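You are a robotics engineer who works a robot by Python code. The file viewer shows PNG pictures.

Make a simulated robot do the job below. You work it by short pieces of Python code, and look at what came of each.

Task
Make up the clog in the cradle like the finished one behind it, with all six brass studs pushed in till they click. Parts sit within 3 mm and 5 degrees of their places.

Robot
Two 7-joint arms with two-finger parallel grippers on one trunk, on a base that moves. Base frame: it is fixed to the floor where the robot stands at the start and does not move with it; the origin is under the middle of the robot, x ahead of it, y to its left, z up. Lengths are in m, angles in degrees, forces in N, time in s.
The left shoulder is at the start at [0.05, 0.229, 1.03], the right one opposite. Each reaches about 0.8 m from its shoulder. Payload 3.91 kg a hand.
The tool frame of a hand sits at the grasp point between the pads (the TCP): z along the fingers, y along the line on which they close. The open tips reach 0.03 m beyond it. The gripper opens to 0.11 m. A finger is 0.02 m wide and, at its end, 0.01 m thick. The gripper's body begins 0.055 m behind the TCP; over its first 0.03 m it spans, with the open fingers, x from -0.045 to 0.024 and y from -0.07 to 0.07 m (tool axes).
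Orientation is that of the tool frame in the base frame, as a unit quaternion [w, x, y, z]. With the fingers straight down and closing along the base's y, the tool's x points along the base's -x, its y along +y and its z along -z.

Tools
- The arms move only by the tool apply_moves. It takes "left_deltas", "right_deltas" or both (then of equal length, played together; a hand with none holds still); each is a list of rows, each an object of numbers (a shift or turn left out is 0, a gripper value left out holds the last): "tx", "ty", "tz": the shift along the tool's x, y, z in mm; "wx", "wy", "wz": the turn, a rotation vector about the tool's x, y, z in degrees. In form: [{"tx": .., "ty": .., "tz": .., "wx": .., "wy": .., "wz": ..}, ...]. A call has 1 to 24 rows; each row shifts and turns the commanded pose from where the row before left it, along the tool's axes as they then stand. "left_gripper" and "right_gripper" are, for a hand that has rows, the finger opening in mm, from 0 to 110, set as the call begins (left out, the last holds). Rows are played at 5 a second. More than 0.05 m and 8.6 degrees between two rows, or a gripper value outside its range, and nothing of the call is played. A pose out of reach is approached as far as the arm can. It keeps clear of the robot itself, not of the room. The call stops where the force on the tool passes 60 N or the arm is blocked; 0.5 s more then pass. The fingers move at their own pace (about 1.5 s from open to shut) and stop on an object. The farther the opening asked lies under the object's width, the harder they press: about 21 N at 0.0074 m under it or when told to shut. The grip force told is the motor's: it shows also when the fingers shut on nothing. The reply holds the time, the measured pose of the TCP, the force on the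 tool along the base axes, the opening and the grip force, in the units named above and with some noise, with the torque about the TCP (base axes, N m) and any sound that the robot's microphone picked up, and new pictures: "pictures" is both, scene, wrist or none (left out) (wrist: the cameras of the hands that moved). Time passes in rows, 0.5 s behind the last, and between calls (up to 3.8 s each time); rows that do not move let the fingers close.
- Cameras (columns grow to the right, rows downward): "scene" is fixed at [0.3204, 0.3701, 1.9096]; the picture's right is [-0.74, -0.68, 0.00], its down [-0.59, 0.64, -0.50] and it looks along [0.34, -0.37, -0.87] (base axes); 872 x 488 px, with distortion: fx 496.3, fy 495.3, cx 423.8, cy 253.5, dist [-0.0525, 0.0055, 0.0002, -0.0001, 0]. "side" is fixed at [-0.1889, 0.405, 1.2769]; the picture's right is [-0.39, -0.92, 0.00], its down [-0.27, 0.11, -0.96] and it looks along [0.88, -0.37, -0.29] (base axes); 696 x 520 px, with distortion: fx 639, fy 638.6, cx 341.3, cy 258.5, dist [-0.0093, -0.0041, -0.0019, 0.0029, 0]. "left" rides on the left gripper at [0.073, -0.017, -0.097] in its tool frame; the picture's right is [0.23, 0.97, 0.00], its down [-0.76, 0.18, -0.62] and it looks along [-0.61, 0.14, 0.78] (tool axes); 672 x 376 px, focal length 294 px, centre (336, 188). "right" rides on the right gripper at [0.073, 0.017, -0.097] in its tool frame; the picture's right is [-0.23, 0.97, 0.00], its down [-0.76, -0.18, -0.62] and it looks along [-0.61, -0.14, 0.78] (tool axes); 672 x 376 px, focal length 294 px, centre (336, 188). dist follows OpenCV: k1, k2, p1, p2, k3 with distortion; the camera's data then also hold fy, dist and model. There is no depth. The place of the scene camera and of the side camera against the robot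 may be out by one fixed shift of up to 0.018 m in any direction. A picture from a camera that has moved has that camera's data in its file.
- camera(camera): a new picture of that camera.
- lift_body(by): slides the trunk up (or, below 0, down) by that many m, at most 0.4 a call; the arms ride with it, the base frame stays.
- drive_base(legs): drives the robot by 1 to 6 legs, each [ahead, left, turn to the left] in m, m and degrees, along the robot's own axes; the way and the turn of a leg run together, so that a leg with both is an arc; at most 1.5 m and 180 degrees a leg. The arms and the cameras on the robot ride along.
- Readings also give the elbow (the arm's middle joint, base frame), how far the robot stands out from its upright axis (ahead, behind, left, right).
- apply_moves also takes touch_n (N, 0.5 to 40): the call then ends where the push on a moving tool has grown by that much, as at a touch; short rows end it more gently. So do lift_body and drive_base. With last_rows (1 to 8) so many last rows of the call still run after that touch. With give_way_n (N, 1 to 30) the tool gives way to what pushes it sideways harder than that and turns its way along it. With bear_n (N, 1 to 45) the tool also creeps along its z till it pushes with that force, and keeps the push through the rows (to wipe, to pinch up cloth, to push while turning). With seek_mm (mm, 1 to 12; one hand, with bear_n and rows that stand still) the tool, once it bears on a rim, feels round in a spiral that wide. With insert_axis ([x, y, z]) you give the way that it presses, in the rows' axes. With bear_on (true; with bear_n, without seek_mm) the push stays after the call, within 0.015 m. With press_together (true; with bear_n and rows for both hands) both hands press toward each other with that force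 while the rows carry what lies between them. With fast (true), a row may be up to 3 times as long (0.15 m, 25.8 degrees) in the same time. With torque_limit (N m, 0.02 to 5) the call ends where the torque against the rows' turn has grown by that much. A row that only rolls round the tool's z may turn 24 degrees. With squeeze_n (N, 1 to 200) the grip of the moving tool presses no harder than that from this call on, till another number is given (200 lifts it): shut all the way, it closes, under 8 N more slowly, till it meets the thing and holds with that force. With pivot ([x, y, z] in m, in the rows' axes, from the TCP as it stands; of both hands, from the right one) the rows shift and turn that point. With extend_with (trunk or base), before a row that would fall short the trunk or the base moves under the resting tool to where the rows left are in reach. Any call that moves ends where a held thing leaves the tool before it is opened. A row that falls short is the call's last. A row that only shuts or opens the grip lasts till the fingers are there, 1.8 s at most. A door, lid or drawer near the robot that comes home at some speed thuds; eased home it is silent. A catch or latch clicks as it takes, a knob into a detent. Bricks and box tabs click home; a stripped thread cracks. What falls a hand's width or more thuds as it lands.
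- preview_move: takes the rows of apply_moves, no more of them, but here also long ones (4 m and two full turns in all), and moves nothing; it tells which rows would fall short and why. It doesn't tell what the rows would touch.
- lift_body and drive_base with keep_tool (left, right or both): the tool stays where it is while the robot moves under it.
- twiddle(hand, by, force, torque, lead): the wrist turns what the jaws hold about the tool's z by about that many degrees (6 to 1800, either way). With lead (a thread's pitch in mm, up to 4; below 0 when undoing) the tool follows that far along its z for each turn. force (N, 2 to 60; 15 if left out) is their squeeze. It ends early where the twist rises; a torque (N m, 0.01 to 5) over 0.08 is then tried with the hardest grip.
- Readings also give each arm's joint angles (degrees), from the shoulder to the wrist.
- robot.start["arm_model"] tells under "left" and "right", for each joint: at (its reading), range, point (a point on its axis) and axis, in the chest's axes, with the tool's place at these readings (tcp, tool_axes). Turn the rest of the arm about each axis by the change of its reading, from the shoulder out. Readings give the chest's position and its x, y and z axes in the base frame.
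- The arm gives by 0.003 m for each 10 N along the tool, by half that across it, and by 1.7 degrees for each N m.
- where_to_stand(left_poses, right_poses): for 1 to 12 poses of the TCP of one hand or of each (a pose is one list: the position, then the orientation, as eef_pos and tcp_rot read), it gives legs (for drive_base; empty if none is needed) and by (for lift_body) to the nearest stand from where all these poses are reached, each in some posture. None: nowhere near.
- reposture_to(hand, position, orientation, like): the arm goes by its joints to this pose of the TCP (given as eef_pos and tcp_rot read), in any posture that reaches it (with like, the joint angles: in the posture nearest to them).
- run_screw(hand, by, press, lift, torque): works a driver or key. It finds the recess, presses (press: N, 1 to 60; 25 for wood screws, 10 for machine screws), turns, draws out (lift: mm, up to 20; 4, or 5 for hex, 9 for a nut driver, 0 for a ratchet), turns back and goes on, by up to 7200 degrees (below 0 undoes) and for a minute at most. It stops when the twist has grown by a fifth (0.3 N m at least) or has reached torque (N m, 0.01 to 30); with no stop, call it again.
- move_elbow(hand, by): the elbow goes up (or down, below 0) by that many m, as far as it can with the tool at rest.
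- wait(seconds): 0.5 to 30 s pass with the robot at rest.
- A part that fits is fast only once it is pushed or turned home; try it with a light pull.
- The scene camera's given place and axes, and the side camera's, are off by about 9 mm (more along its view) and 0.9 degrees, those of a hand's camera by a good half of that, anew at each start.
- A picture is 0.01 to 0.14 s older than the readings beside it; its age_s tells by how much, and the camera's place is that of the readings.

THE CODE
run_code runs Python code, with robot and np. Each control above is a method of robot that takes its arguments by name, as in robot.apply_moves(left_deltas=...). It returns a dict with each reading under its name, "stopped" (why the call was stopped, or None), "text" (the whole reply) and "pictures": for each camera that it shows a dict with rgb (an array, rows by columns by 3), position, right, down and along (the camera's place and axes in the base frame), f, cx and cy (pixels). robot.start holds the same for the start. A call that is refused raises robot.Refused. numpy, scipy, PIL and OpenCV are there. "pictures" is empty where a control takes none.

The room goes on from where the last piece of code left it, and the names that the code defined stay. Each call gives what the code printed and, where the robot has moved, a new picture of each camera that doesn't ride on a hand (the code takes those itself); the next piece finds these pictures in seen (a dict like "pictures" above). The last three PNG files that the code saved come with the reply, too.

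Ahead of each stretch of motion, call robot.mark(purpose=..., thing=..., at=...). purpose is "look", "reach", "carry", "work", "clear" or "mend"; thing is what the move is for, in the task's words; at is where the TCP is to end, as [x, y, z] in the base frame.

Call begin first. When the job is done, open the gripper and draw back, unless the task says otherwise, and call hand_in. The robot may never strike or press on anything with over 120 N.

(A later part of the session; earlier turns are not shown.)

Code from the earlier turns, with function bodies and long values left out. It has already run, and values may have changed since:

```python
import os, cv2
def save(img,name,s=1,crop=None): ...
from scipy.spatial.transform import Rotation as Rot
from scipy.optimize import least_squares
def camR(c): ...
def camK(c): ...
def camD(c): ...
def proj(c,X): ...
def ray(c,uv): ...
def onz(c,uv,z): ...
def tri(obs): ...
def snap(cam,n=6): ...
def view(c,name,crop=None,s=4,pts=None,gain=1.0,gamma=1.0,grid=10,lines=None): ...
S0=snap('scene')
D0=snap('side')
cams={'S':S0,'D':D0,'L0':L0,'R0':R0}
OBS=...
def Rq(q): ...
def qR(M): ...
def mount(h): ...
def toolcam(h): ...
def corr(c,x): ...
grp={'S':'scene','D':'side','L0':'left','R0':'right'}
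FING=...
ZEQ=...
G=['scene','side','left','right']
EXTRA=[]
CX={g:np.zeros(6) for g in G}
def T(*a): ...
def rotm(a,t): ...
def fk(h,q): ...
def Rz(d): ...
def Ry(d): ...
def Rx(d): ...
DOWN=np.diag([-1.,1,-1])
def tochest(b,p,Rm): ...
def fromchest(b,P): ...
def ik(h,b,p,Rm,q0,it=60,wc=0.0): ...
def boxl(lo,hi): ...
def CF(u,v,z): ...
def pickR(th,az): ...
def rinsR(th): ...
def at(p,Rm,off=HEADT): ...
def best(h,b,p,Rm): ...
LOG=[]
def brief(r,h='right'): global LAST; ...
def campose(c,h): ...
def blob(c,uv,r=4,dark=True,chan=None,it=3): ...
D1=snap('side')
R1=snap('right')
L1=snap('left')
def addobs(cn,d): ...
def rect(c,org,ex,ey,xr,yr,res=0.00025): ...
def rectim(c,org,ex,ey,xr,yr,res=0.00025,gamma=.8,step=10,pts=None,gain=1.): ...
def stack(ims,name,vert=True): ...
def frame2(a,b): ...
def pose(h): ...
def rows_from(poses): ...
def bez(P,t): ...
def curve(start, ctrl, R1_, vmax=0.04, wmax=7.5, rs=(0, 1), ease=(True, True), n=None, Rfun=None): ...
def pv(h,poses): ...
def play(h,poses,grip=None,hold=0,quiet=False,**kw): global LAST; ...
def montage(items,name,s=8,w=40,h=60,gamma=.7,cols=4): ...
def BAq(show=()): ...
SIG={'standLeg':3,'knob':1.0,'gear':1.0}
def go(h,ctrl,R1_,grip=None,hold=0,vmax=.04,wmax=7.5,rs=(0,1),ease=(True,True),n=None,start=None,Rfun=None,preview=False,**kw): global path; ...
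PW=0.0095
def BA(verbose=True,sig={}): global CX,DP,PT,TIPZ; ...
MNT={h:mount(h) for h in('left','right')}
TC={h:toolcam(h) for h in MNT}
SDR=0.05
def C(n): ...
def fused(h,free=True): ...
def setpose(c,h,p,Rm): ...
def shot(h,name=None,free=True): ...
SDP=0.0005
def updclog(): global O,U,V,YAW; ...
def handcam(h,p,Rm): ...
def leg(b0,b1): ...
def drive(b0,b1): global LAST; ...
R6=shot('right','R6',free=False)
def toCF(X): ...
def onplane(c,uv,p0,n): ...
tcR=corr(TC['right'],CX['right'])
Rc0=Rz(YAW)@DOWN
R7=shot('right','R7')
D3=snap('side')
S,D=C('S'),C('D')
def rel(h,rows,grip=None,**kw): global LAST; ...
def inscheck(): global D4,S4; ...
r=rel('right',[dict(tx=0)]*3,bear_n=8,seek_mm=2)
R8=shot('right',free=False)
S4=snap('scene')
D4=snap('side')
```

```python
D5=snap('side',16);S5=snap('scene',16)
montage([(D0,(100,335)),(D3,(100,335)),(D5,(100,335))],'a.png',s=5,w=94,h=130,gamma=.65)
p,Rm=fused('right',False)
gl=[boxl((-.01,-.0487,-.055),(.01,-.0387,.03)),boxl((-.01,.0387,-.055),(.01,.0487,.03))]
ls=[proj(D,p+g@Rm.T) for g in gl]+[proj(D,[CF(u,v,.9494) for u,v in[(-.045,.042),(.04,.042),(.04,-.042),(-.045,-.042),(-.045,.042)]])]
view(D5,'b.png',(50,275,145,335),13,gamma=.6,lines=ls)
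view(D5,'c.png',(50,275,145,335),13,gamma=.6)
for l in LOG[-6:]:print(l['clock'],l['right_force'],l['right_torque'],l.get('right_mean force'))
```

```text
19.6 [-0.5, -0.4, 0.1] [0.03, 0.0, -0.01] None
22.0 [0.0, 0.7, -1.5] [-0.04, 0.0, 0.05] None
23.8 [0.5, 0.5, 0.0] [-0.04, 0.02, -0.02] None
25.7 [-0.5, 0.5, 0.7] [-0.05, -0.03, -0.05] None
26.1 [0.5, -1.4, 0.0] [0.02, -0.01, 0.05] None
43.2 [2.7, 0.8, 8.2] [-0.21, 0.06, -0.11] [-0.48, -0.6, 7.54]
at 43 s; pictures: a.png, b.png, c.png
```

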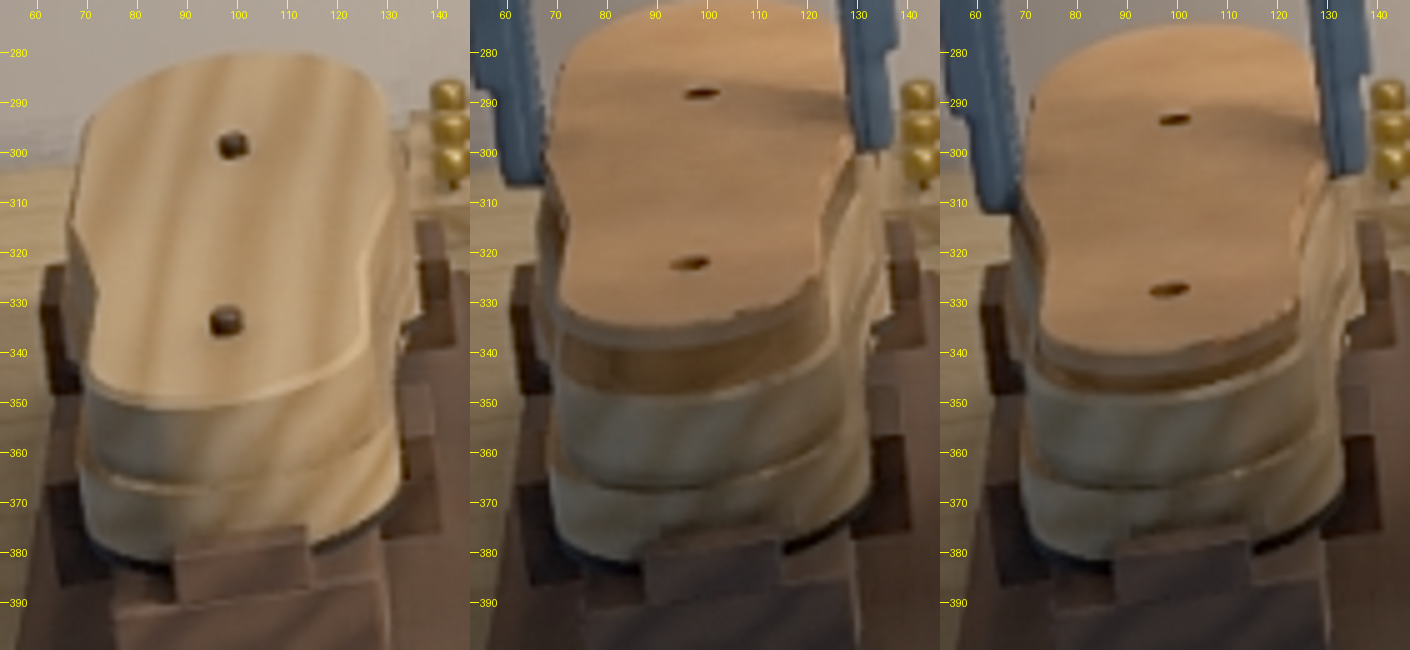

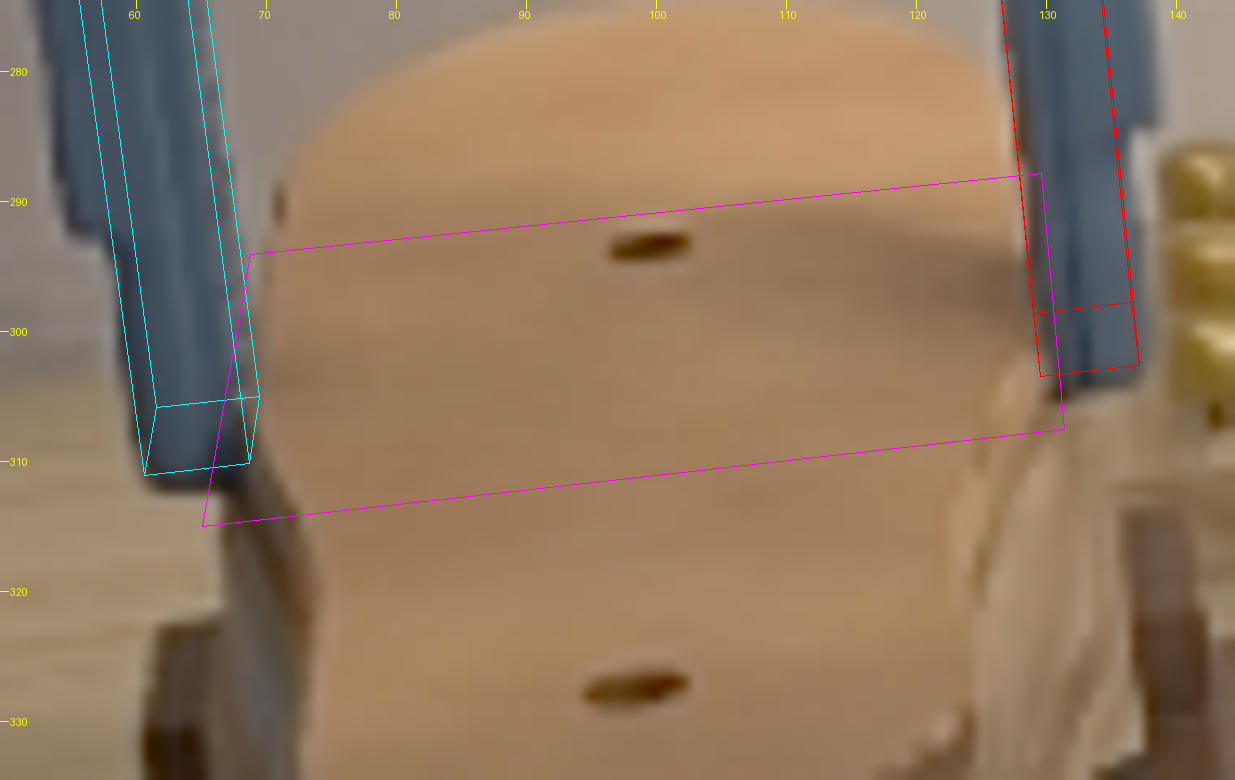

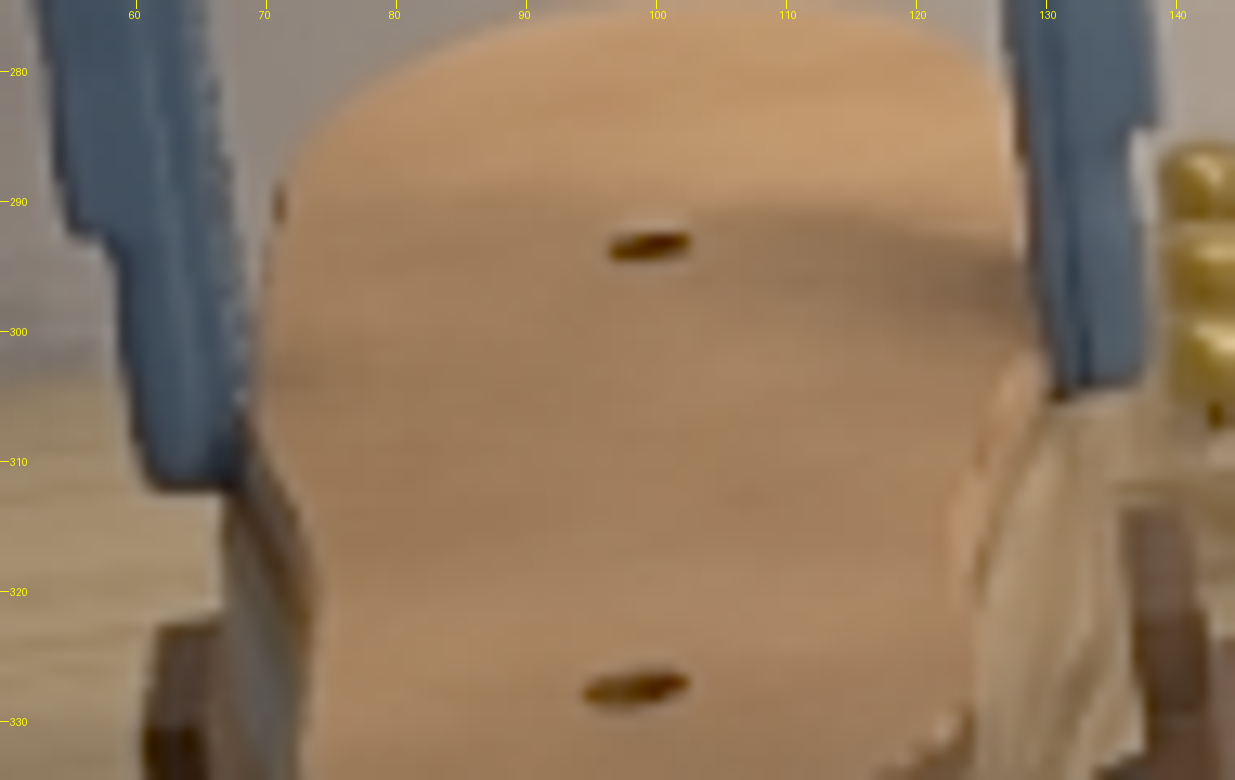

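```python
import inspect
TZ0,TZS=0.033,0.003
src='''
def BA(verbose=True,sig={}):
    global CX,PT,TIPZ,DP
    names=[k for k in OBS if len(OBS[k])>=2]
    hp=[c for c in cams if grp[c] in('left','right')]
    X0=[PT[k] if k in PT else tri([(corr(cams[c],CX[grp[c]]),uv) for c,uv in OBS[k].items()])[0] for k in names]
    x0=np.r_[np.concatenate([CX[g] for g in G]),TIPZ,np.concatenate(X0),np.concatenate([DP.get(c,np.zeros(6)) for c in hp])]
    n0=25+3*len(names)
    Ms={c:camR(cams[c]) for c in cams};KS={c:[k for k in names if c in OBS[k]] for c in cams}
    IX={c:[names.index(k) for k in KS[c]] for c in cams};UV={c:np.array([OBS[k][c] for k in KS[c]]) for c in cams}
    SG={c:np.array([[sig.get((k,c),sig.get(k,0.4))] for k in KS[c]]) for c in cams}
    def pj(c,M,pos,X):
        Xc=(X-pos)@M.T;x=Xc[:,0]/Xc[:,2];y=Xc[:,1]/Xc[:,2]
        if 'dist' in c:
            k=c['dist'];r2=x*x+y*y;f=1+k[0]*r2+k[1]*r2*r2
            x,y=x*f+2*k[2]*x*y+k[3]*(r2+2*x*x),y*f+k[2]*(r2+2*y*y)+2*k[3]*x*y
        return np.c_[c['f']*x+c['cx'],c.get('fy',c['f'])*y+c['cy']]
    def res(x,detail=False):
        cx={g:x[6*i:6*i+6] for i,g in enumerate(G)};tz=x[24];XX=x[25:n0].reshape(-1,3);pts=dict(zip(names,XX));dp=dict(zip(hp,x[n0:].reshape(-1,6)))
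        RG={g:cv2.Rodrigues(cx[g][3:].copy())[0] for g in G}
        r=[];det={}
        for cn in cams:
            if not KS[cn]: continue
            M=Ms[cn];pos=cams[cn]['position']+M.T@cx[grp[cn]][:3];M=RG[grp[cn]]@M
            if cn in dp: pos=pos+dp[cn][:3];M=cv2.Rodrigues(dp[cn][3:].copy())[0]@M
            e=pj(cams[cn],M,pos,XX[IX[cn]])-UV[cn]
            if detail:
                for k,ee in zip(KS[cn],e): det.setdefault(k,{})[cn]=np.round(ee,1).tolist()
            r.append((e/SG[cn]).ravel())
        for h in FING:
            p,M=MNT[h]
            e=pj(TC[h],RG[h]@M,p+M.T@cx[h][:3],np.array([(np.sign(a[0])*PW,a[1],tz) for a,b in FING[h]]))-np.array([b for a,b in FING[h]])
            det['f'+h]=np.round(e,1).tolist(); r.append(e.ravel()/0.7)
        det['ft']=[]
        for cn,p,Rm,xy,uv in FTIP:
            M=Ms[cn];e=pj(cams[cn],RG[grp[cn]]@M,cams[cn]['position']+M.T@cx[grp[cn]][:3],(p+Rm@np.array([xy[0],xy[1],tz]))[None])[0]-uv
            r.append(e/0.7);det['ft'].append(np.round(e,1).tolist())
        for g in G:
            r.append(cx[g][:3]/(0.012 if g in G[:2] else 0.005)); r.append(cx[g][3:]/np.radians(0.7 if g in G[:2] else 0.4))
        r.append([(tz-TZ0)/TZS])
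        D_=x[n0:].reshape(-1,6);r.append((D_[:,:3]/SDP).ravel());r.append((D_[:,3:]/np.radians(SDR)).ravel())
        for z in ZEQ:
            zz=np.array([pts[k][2] for k in z if k in pts]); r.append((zz-zz.mean())/0.0005)
        for f in EXTRA: r.append(np.atleast_1d(f(pts,tz)))
        if detail: return cx,pts,tz,det,dp
        return np.concatenate(r)
    s=least_squares(res,x0,loss='soft_l1',x_scale=0.01,max_nfev=25)
    CX,PT2,TIPZ,det,DP=res(s.x,True);PT.update(PT2)
    cov=np.linalg.pinv(s.jac.T@s.jac);sd=np.sqrt(np.diag(cov))
    if verbose:
        for i,g in enumerate(G): print(g,np.round(CX[g][:3]*1000,2),np.round(np.degrees(CX[g][3:]),2),'sd',np.round(sd[6*i:6*i+3]*1000,2),np.round(np.degrees(sd[6*i+3:6*i+6]),2))
        print('tipz',round(TIPZ,5),round(sd[24],5),'cost',round(s.cost,1),det['fleft'],det['fright'],det['ft'])
        print('dp',{k:np.round(v[:3]*1000,1).tolist() for k,v in DP.items()})
        for i,k in enumerate(names): print(k,PT[k],np.round(sd[25+3*i:28+3*i]*1000,1),det[k])
'''
exec(src)
p5,Rm5=fused('right',False)
pR0=np.mean([[0.4134,-0.0512,1.1693],[0.4129,-0.0512,1.1688]],0)
FTIP=[('D',p5,Rm5,(.0095,.0437),(64.3,312.2)),('D',p5,Rm5,(.0095,-.0437),(133.5,304.7)),
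      ('D',R7['tcp'][0],R7['tcp'][1],(.0095,.0437),(63.4,306.7)),('D',R7['tcp'][0],R7['tcp'][1],(.0095,-.0437),(132.7,299.6)),
      ('D',pR0,DOWN,(.0095,.055),(477.5,187.3))]
BAq(['dp','pegT','pegH','hRT','hRM','vampcornerL','inT','s1r'])
def shift(a,b,crop):
    x0,y0,x1,y1=crop;f=lambda c:cv2.GaussianBlur(np.log(c['rgb'].mean(2)+5).astype(np.float32),(0,0),0.7)
    hp_=lambda g:g-cv2.GaussianBlur(g,(0,0),3)
    A=hp_(f(a))[y0:y1,x0:x1];B=hp_(f(b));W=np.array([[1,0,x0],[0,1,y0]],np.float32)
    cc,W=cv2.findTransformECC(A,B,W,cv2.MOTION_TRANSLATION,(3,100,1e-6),None,1);return np.round(W[:,2]-[x0,y0],2),round(cc,2)
for n,c in(('D3',D3),('D5',D5)):print(n,'heel',shift(D1,c,(66,352,86,382)),shift(D1,c,(116,352,131,378)),'right side',shift(D1,c,(128,318,137,340)),'bolt',shift(D1,c,(140,408,160,425)))
```

```text
scene [-5.41  3.05 13.22] [0.83 0.1  0.33] sd [2.86 3.74 2.82] [0.17 0.14 0.1 ]
side [-11.58   7.83  10.33] [ 0.23  0.03 -0.03] sd [1.51 3.49 1.33] [0.13 0.08 0.08]
left [-0.31  0.82  9.53] [0.5  0.64 0.29] sd [0.34 1.82 2.29] [0.12 0.1  0.09]
right [ 5.18 -1.   -6.57] [ 0.51 -0.34  0.2 ] sd [0.29 1.82 2.28] [0.11 0.08 0.07]
tipz 0.0314 0.00288 cost 40.9 [[-0.1, -0.1], [0.5, 0.3], [-0.1, -0.2], [-0.2, -0.2]] [[-0.1, 0.1], [0.3, -0.2], [-0.2, 0.8], [0.0, -1.3], [0.1, -0.0], [0.6, 0.4], [-1.5, -0.4]] [[0.5, 0.0], [-0.2, -0.2], [-0.7, -0.8], [-1.1, -0.8], [0.8, -1.4]]
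dp {'L0': [0.2, -0.2, 0.4], 'R0': [0.3, 0.2, -0.1], 'R1': [-0.4, -0.2, 0.1], 'L1': [-0.2, 0.1, 0.0], 'R2': [0.1, -0.3, -0.0], 'R3': [0.1, 0.3, -0.0], 'R5': [-0.1, -0.1, 0.1], 'R6': [-0.1, 0.3, 1.1], 'R7': [0.0, 0.0, 0.0]}
pegH [0.595  0.4082 0.953 ] [1.1 0.6 3. ] {'S': [0.2, 0.1], 'D': [-0.1, 0.2], 'L0': [-0.2, 0.3]}
pegT [0.7253 0.3997 0.9528] [1.  0.5 3. ] {'S': [0.0, -0.3], 'D': [0.0, 0.1], 'L0': [-0.1, -0.1], 'L1': [-0.1, -0.1], 'R6': [0.2, 0.0]}
s1r [0.9103 0.2909 0.8705] [1.4 0.7 3.1] {'S': [-0.2, 0.1], 'D': [0.3, -0.2], 'R1': [-0.0, 0.0], 'L1': [0.2, -0.0]}
inT [ 0.7052 -0.6087  0.8672] [0.5 0.9 3.2] {'S': [-0.0, 0.0], 'D': [0.1, -0.0], 'R0': [0.0, -0.1], 'R1': [-0.0, 0.1], 'R2': [-0.0, 0.1], 'R3': [0.0, -0.1]}
vampcornerL [0.5332 0.2809 0.8462] [0.9 0.6 3. ] {'D': [-0.3, -0.1], 'L0': [-0.1, -0.2], 'R0': [-0.2, -0.1]}
hRT [0.7428 0.3563 0.9389] [1.2 0.8 3.1] {'R0': [-0.0, -0.0], 'R1': [0.0, -0.0], 'R6': [0.0, 0.0]}
hRM [0.7032 0.3592 0.9389] [1.3 0.8 3.1] {'R0': [0.0, -0.2], 'R6': [-0.0, 0.1]}
D3 heel (array([0.02, 0.03]), 0.98) (array([-0.02,  0.01]), 0.99) right side (array([0.06, 0.13]), 0.92) bolt (array([-0.,  0.]), 1.0)
D5 heel (array([ 0.5 , -0.24]), 0.97) (array([0.15, 0.12]), 0.99) right side (array([ 0.43, -0.11]), 0.89) bolt (array([-0.02,  0.  ]), 1.0)
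at 43 s; pictures: none, as the robot has not moved
```

```python
updclog();S,D=C('S'),C('D');tcR=corr(TC['right'],CX['right'])
def outline(hw_f,hw_h,u0,u1,z,dv=0,du=0):
    a=np.linspace(0,np.pi,20)
    pts=[(.04,hw_f),(-.043,hw_f),(-.095,hw_h),(u0+hw_h,hw_h)]+[(u0+hw_h-hw_h*np.sin(t),hw_h*np.cos(t)) for t in a]+[(-.095,-hw_h),(-.043,-hw_f),(.04,-hw_f)]
    return [CF(u+du,v+dv,z) for u,v in pts]
zh=onplane(D,blob(D5,(99.5,293.4),r=5),CF(0,0,0),U);print('toe hole',toCF(zh),'heel hole',toCF(tri([(S,blob(S5,(301.7,428),r=4)),(D,blob(D5,(98.3,327.5),r=5))])[0]))
view(D0,'a.png',(55,275,145,375),10,gamma=.7,lines=[proj(D,outline(.042,.033,-.173,0,.9502)),proj(D,outline(.042,.033,-.173,0,.930))])
view(D5,'b.png',(55,275,145,375),10,gamma=.6,lines=[proj(D,outline(.0395,.0305,-.169,0,zh[2],-.0014))])
view(R8,'c.png',(220,90,450,240),5.5,gamma=.7)
```

```text
clog [0.7253 0.3997 0.    ] -3.72410904898215 0.13056740441610698
toe hole [-0.     -0.0015  0.9599] heel hole [-0.1305 -0.0019  0.9609]
at 43 s; pictures: a.png, b.png, c.png
```

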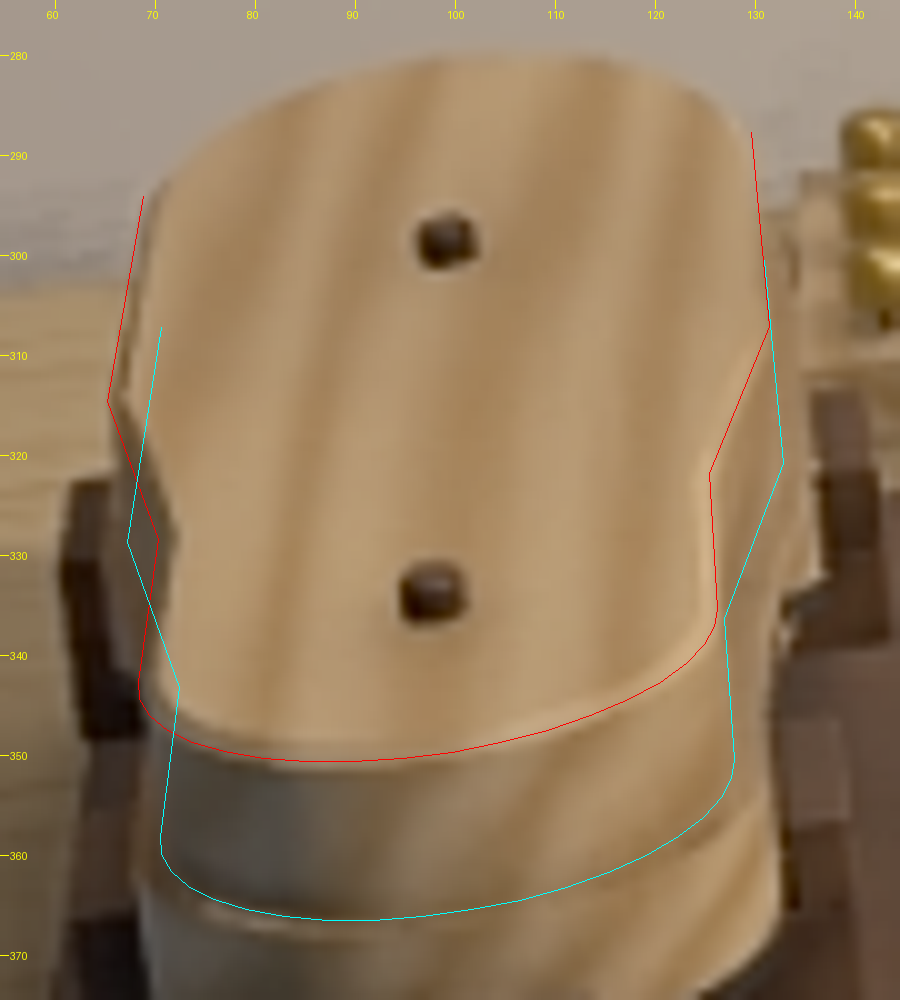

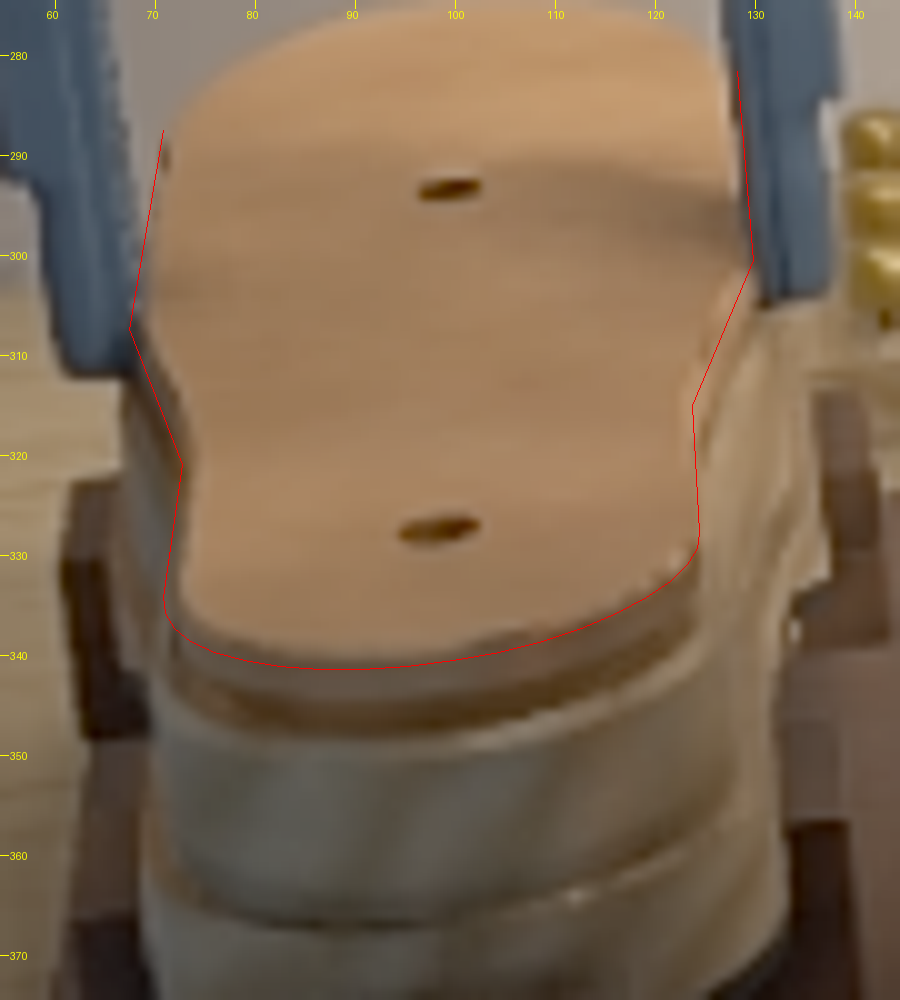

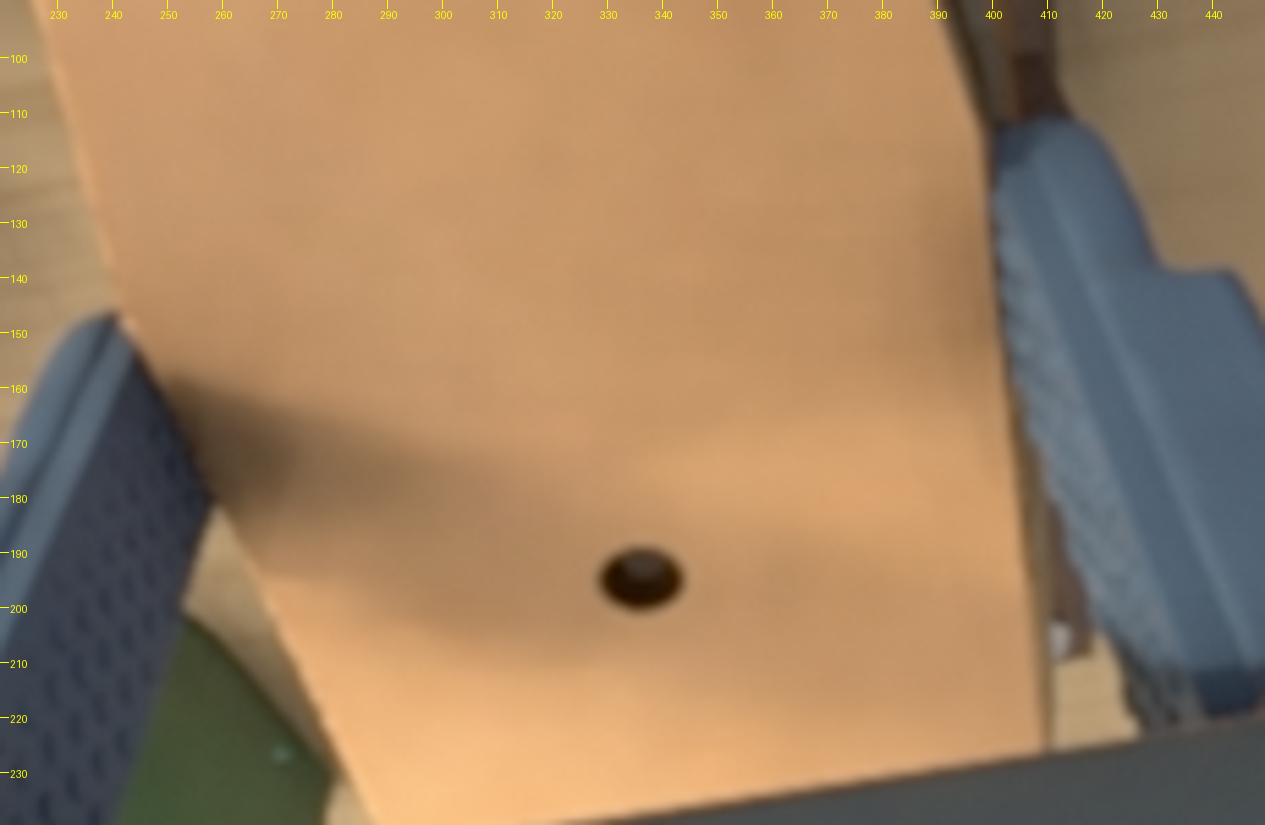

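```python
robot.mark(purpose='carry',thing='insole',at=CF(-.0297,-0.0002,0.984).tolist())
r=rel('right',[dict(tz=-2.8),dict(ty=1.1,wz=0.12,tx=0.2),dict(tx=0)])
inscheck()
print('heel',shift(D1,D4,(66,352,86,382)),shift(D1,D4,(116,352,131,378)),'right side',shift(D1,D4,(128,318,137,340)))
R8=shot('right',free=False)
stack([rectim(dict(tcR,rgb=x['rgb']),[0,0,.0245],[-1,0,0],[0,1,0],(.02,.04),(-.008,.008),res=.00004,step=1,gain=2.5) for x in (R6,R8)],'c.png',False)
```

```text
t 44.2 stopped: None | pos [0.6969 0.4017 0.9842] CF [-0.0285  0.0001  0.9842]
   F [2.4, -0.8, 4.3] T [-0.16, -0.04, 0.08] open 0.0774 grip 12.5 q [98.7, 10.1, -105.9, 66.2, -76.2, 80.6, -80.6]
   {'chest position': [0.261, 0.0675, 1.1779]}
(301.25, 428.46) (97.38, 327.84) (99.24, 293.69) [-0.1311 -0.0005  0.961 ] [array([ 0.1, -0.1]), array([-0.2,  0. ])] toe hole [-0.     -0.001   0.9596]
heel (array([ 0.4 , -0.19]), 0.97) (array([0.15, 0.11]), 0.99) right side (array([ 0.38, -0.08]), 0.9)
at 44 s; pictures: scene, side, a.png, b.png, c.png
```

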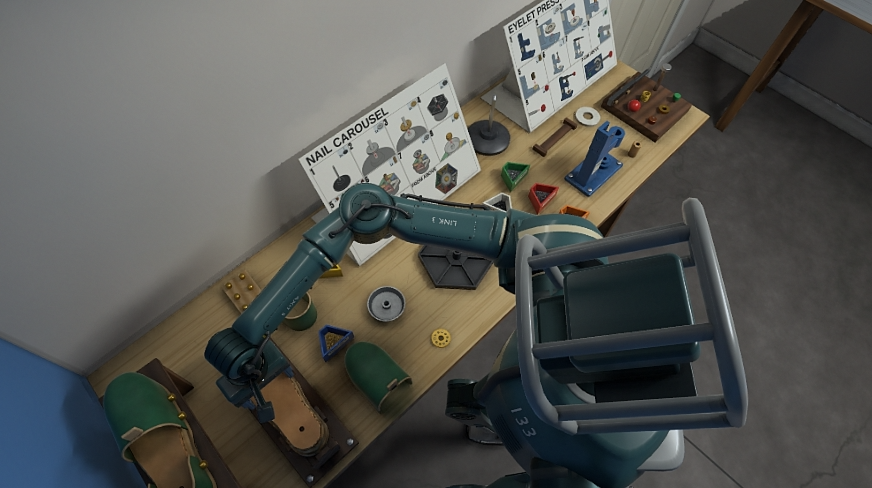

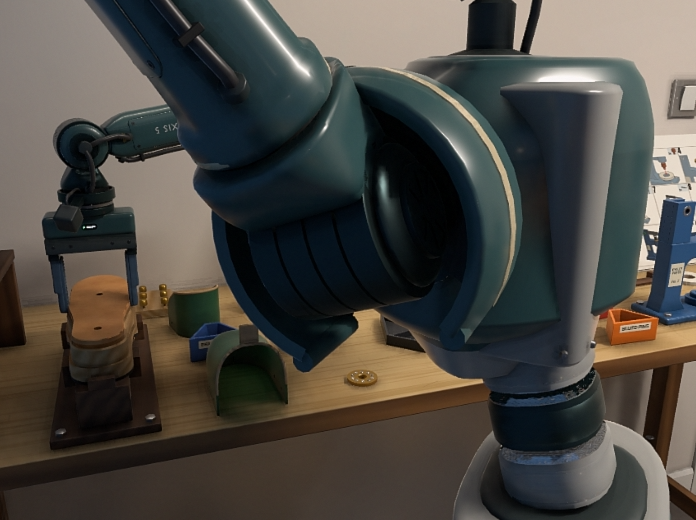

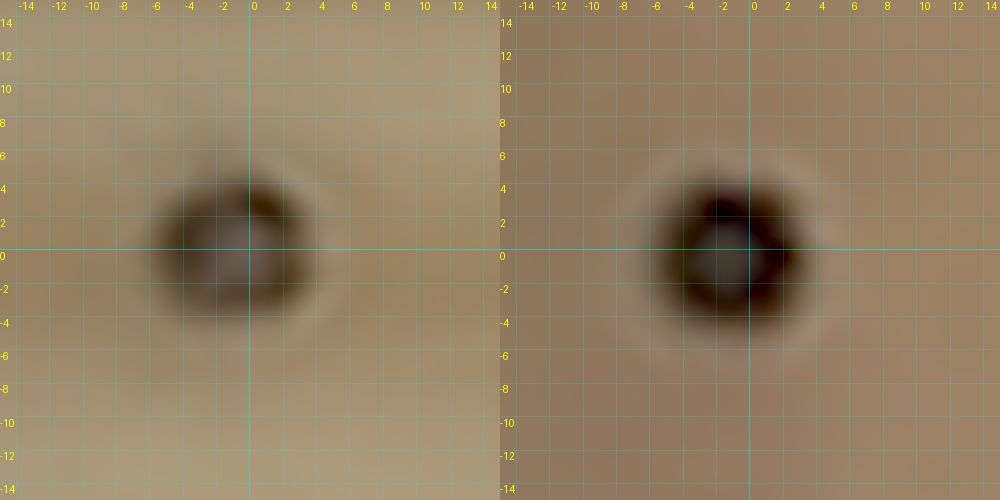

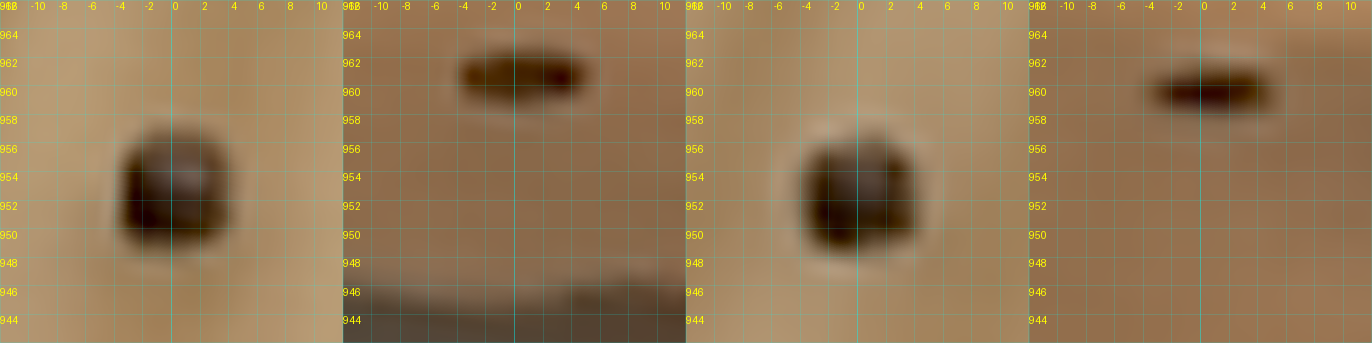

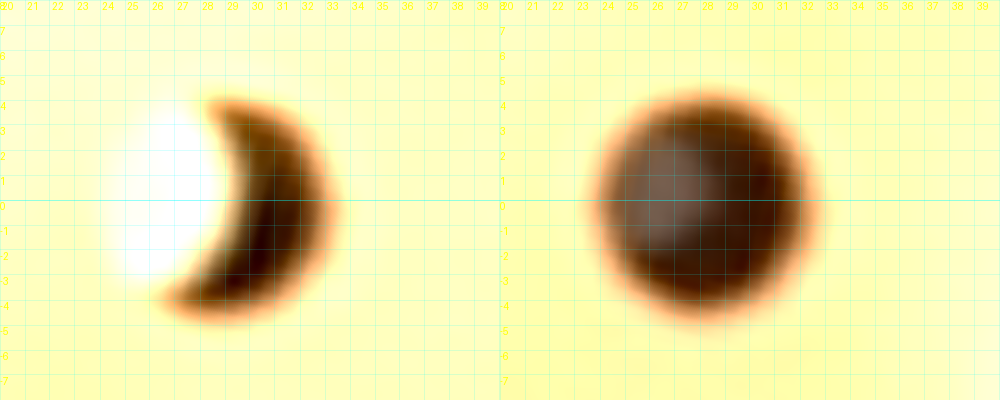

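```python
robot.mark(purpose='clear',thing='insole',at=CF(-.029,0,0.992).tolist())
r=rel('right',[dict(tz=-1),dict(tz=-2),dict(tz=-5)],grip=92)
R8=shot('right',free=False);S4=snap('scene');D4=snap('side')
montage([(R8,(336,188)),(D4,(98,322)),(S4,(300,430))],'a.png',s=7,w=64,h=76,gamma=.7)
view(R8,'b.png',None,2,grid=20)
```

```text
t 45.8 stopped: None | pos [0.695  0.4026 0.9912] CF [-0.0304  0.0009  0.9912]
   F [0.2, 0.7, 0.4] T [-0.01, -0.01, -0.01] open 0.0922 grip 0.1 q [99.3, 10.0, -105.5, 66.2, -75.9, 81.3, -80.5]
   {'chest position': [0.261, 0.0679, 1.1779]}
at 46 s; pictures: scene, side, a.png, b.png
```

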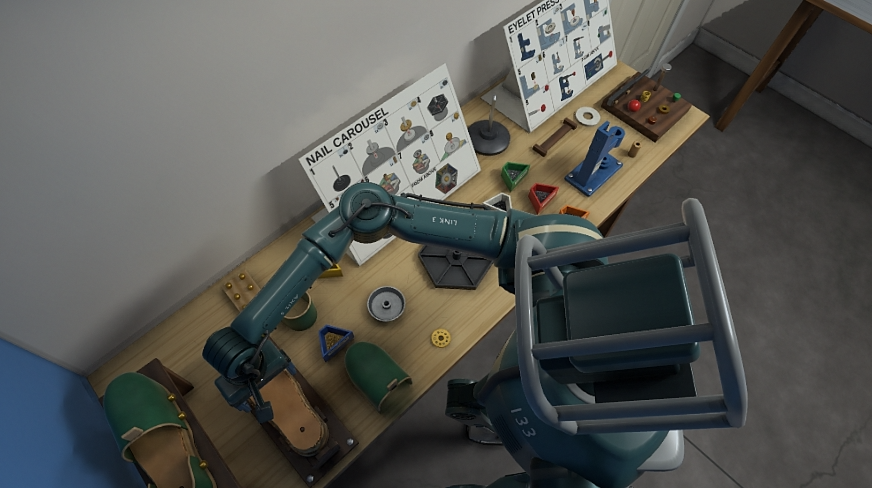

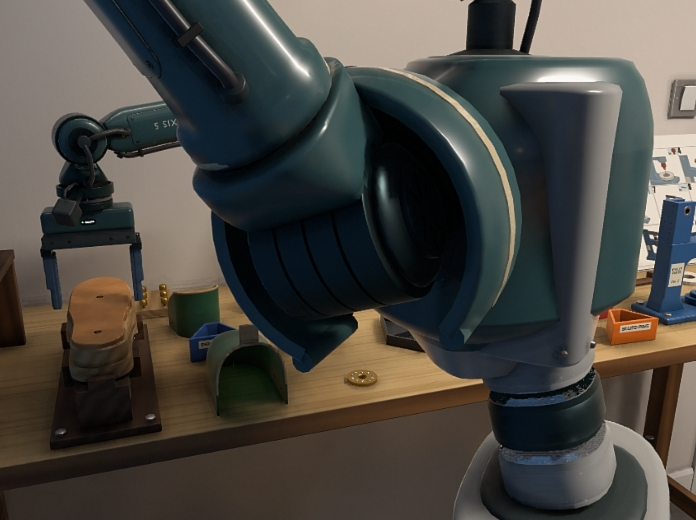

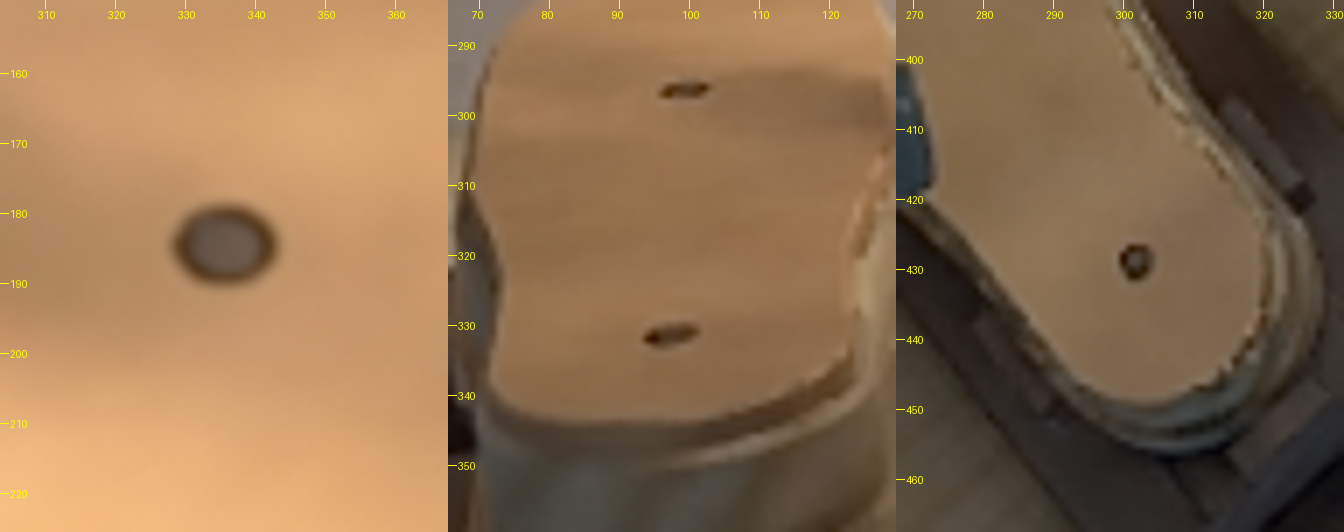

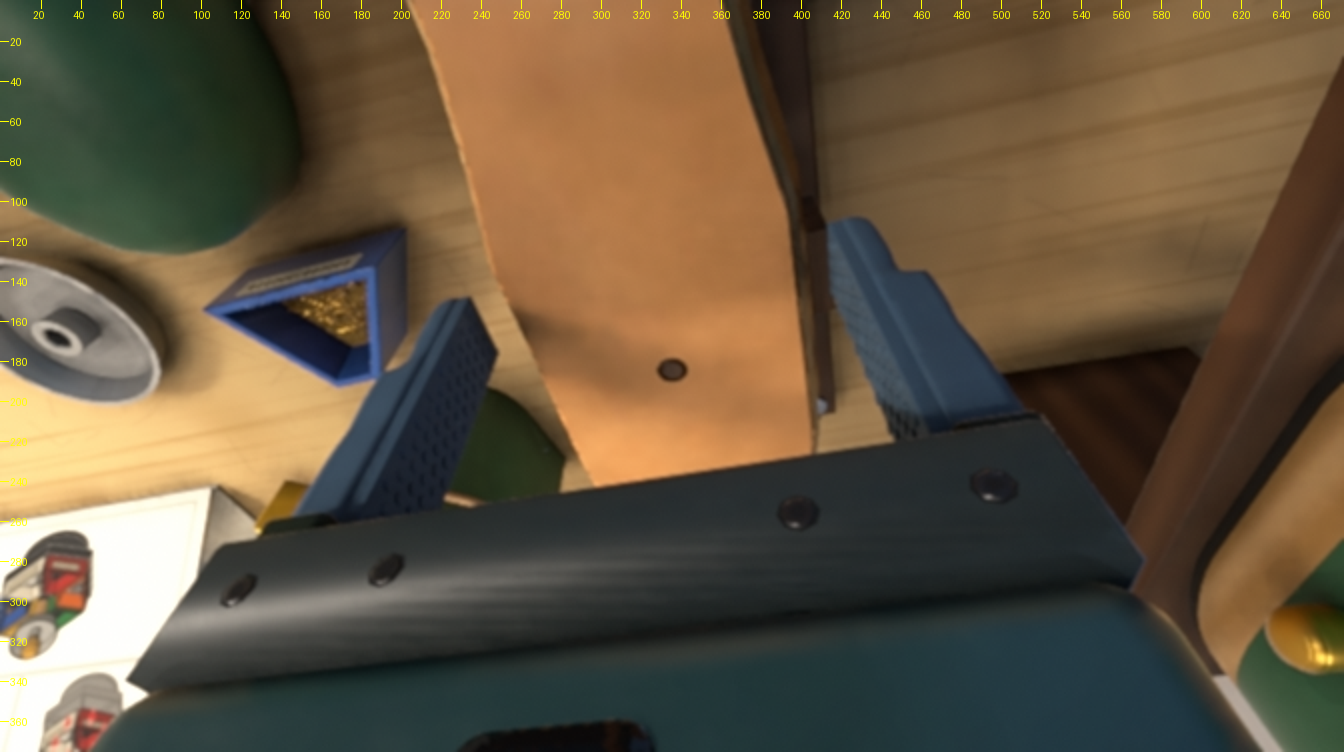

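```python
cams['R8']=R8;grp['R8']='right'
addobs('R8',{'holeT':blob(R8,(335.7,184.5),r=11),'dishhub':blob(R8,(29,167.5),r=11)});addobs('R7',{'dishhub':blob(R7,(29,167),r=11)})
addobs('D',{'holeT':blob(D4,(99.2,296.3),r=5),'holeH':blob(D4,(97.2,331.2),r=5),'dishhub':(308.5,334)});addobs('S',{'holeH':blob(S4,(301.7,429),r=4),'dishhub':blob(S0,(386,303),r=3)})
addobs('R1',{'dishhub':blob(R1,(463.5,9),r=4),'hpRt':(527.8,97),'hpLt':(568,84.3),'hpRb':(519,91),'hpLb':(558.3,78.3)})
addobs('L1',{'dishhub':blob(L1,(247.5,6.5),r=4),'hpRt':(299.7,116.5),'hpLt':(333.7,118)})
addobs('S',{'hpRt':(293.3,287.3),'hpLt':(271.8,311)})
ZEQ+=[['holeT','holeH'],['hpRt','hpLt']]
FING['right']+=[((.01,-.0461),(234.7,147.8))]
EXTRA.append(lambda p,tz:(p['holeT'][2]-0.004-(0.9838-tz))/0.0007)
SIG.update(hpRt=1.,hpLt=1.)
BAq(['dp','pegT','holeT','holeH','hRT','dishhub','hpRt','hpLt','vampcornerL','vampcornerR'])
ZB=float(PT['vampcornerL'][2]);S,D=C('S'),C('D');tcR=corr(TC['right'],CX['right'])
print([onz(C('R1'),OBS[k]['R1'],ZB) for k in('hpRb','hpLb')])
e=PT['hpLt']-PT['hpRt'];yh=np.degrees(np.arctan2(e[1],e[0]))-90;print('heel yaw',yh,np.linalg.norm(e))
oh=(PT['hpLt']+PT['hpRt'])/2;eh=Rz(yh)[:,0];fh=Rz(yh)[:,1]
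stack([rectim(C(c),[oh[0],oh[1],ZB],eh,fh,(-.11,.03),(-.05,.05),res=.0003,gamma=.7) for c in('R1','L1','S')],'a.png',False)
e=PT['vampcornerL']-PT['vampcornerR'];yv=np.degrees(np.arctan2(e[1],e[0]))-90;print('vamp yaw',yv,np.linalg.norm(e))
ov=(PT['vampcornerL']+PT['vampcornerR'])/2;ev=Rz(yv)[:,0];fv=Rz(yv)[:,1];print(ov,[Rz(-yv)@(PT[k]-ov) for k in('vhR1','vhR2')])
stack([rectim(C('R1'),oh*[1,1,0]-.0345*fh,eh,[0,0,1],(-.11,.03),(ZB-.005,ZB+.09),res=.0003,gamma=.7),rectim(C('R0'),ov*[1,1,0]-.045*fv,ev,[0,0,1],(-.02,.16),(ZB-.005,ZB+.09),res=.0003,gamma=.7),rectim(dict(C('D'),rgb=D1['rgb']),ov*[1,1,0],-fv,[0,0,1],(-.055,.055),(ZB-.005,ZB+.12),res=.0003,gamma=.7)],'b.png',False)
```

```text
scene [-6.89  3.63 13.53] [0.82 0.03 0.36] sd [2.67 3.62 2.75] [0.16 0.13 0.08]
side [-11.7    7.75  10.14] [ 0.25  0.03 -0.03] sd [1.45 3.44 1.27] [0.13 0.08 0.08]
left [-0.35  0.96  9.46] [0.45 0.62 0.29] sd [0.33 1.81 2.29] [0.1  0.09 0.09]
right [ 5.16 -0.93 -6.67] [ 0.49 -0.34  0.23] sd [0.26 1.81 2.28] [0.1  0.07 0.06]
tipz 0.03141 0.00288 cost 45.7 [[0.0, -0.1], [0.6, 0.3], [-0.3, -0.2], [-0.3, -0.2]] [[-0.0, 0.0], [0.3, -0.3], [-0.3, 0.9], [0.0, -1.2], [0.2, -0.1], [0.6, 0.3], [-1.5, -0.3], [-0.1, 0.0]] [[0.6, -0.1], [-0.1, -0.3], [-0.6, -0.9], [-1.0, -1.0], [0.8, -1.5]]
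dp {'L0': [0.3, -0.1, 0.5], 'R0': [0.3, 0.3, -0.1], 'R1': [-0.4, -0.1, 0.1], 'L1': [-0.2, 0.1, 0.1], 'R2': [0.2, -0.4, -0.0], 'R3': [0.1, 0.3, -0.1], 'R5': [-0.1, -0.1, 0.1], 'R6': [-0.2, 0.4, 0.9], 'R7': [-0.2, -0.1, 0.1], 'R8': [0.4, -0.3, 0.2]}
pegT [0.7249 0.3999 0.9527] [0.8 0.5 3. ] {'S': [0.1, -0.3], 'D': [0.1, 0.1], 'L0': [-0.2, -0.1], 'L1': [-0.1, -0.0], 'R6': [0.3, 0.0]}
vampcornerL [0.5329 0.2811 0.8462] [0.7 0.6 3. ] {'D': [-0.3, -0.1], 'L0': [-0.0, -0.2], 'R0': [-0.2, -0.0]}
vampcornerR [0.5275 0.1926 0.8461] [0.7 0.6 3. ] {'D': [-0.3, -0.2], 'L0': [0.1, -0.2], 'R0': [-0.2, -0.1]}
hRT [0.7423 0.3564 0.939 ] [1.  0.8 3. ] {'R0': [0.0, -0.0], 'R1': [-0.0, 0.0], 'R6': [0.0, 0.0]}
holeT [0.7247 0.3994 0.956 ] [0.9 0.5 2.9] {'D': [-0.2, -0.3], 'R8': [-0.1, -0.0]}
dishhub [0.6919 0.1014 0.8604] [0.6 0.5 3. ] {'S': [-0.2, -0.0], 'D': [-0.3, 0.4], 'R1': [-0.0, 0.0], 'L1': [-0.1, -0.4], 'R7': [-0.1, -0.0], 'R8': [0.0, 0.3]}
holeH [0.5943 0.4085 0.9561] [1.  0.6 3. ] {'S': [-0.1, 0.0], 'D': [0.1, 0.1]}
hpRt [0.8662 0.2224 0.8767] [2.  1.4 4.1] {'S': [0.0, 0.6], 'R1': [-0.2, 0.6], 'L1': [0.1, -0.3]}
hpLt [0.8558 0.2918 0.8766] [2.  1.7 4.1] {'S': [0.6, 0.6], 'R1': [0.4, 0.0], 'L1': [-0.6, 0.8]}
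[array([0.8646, 0.2207, 0.8462]), array([0.8548, 0.2909, 0.8462])]
heel yaw 8.568796243050286 0.07012222582235612
vamp yaw -3.505801420956857 0.08867236811857314
[0.5302 0.2369 0.8462] [array([ 0.0233, -0.0445,  0.0093]), array([ 0.0636, -0.0445,  0.008 ])]
at 46 s; pictures: a.png, b.png
```

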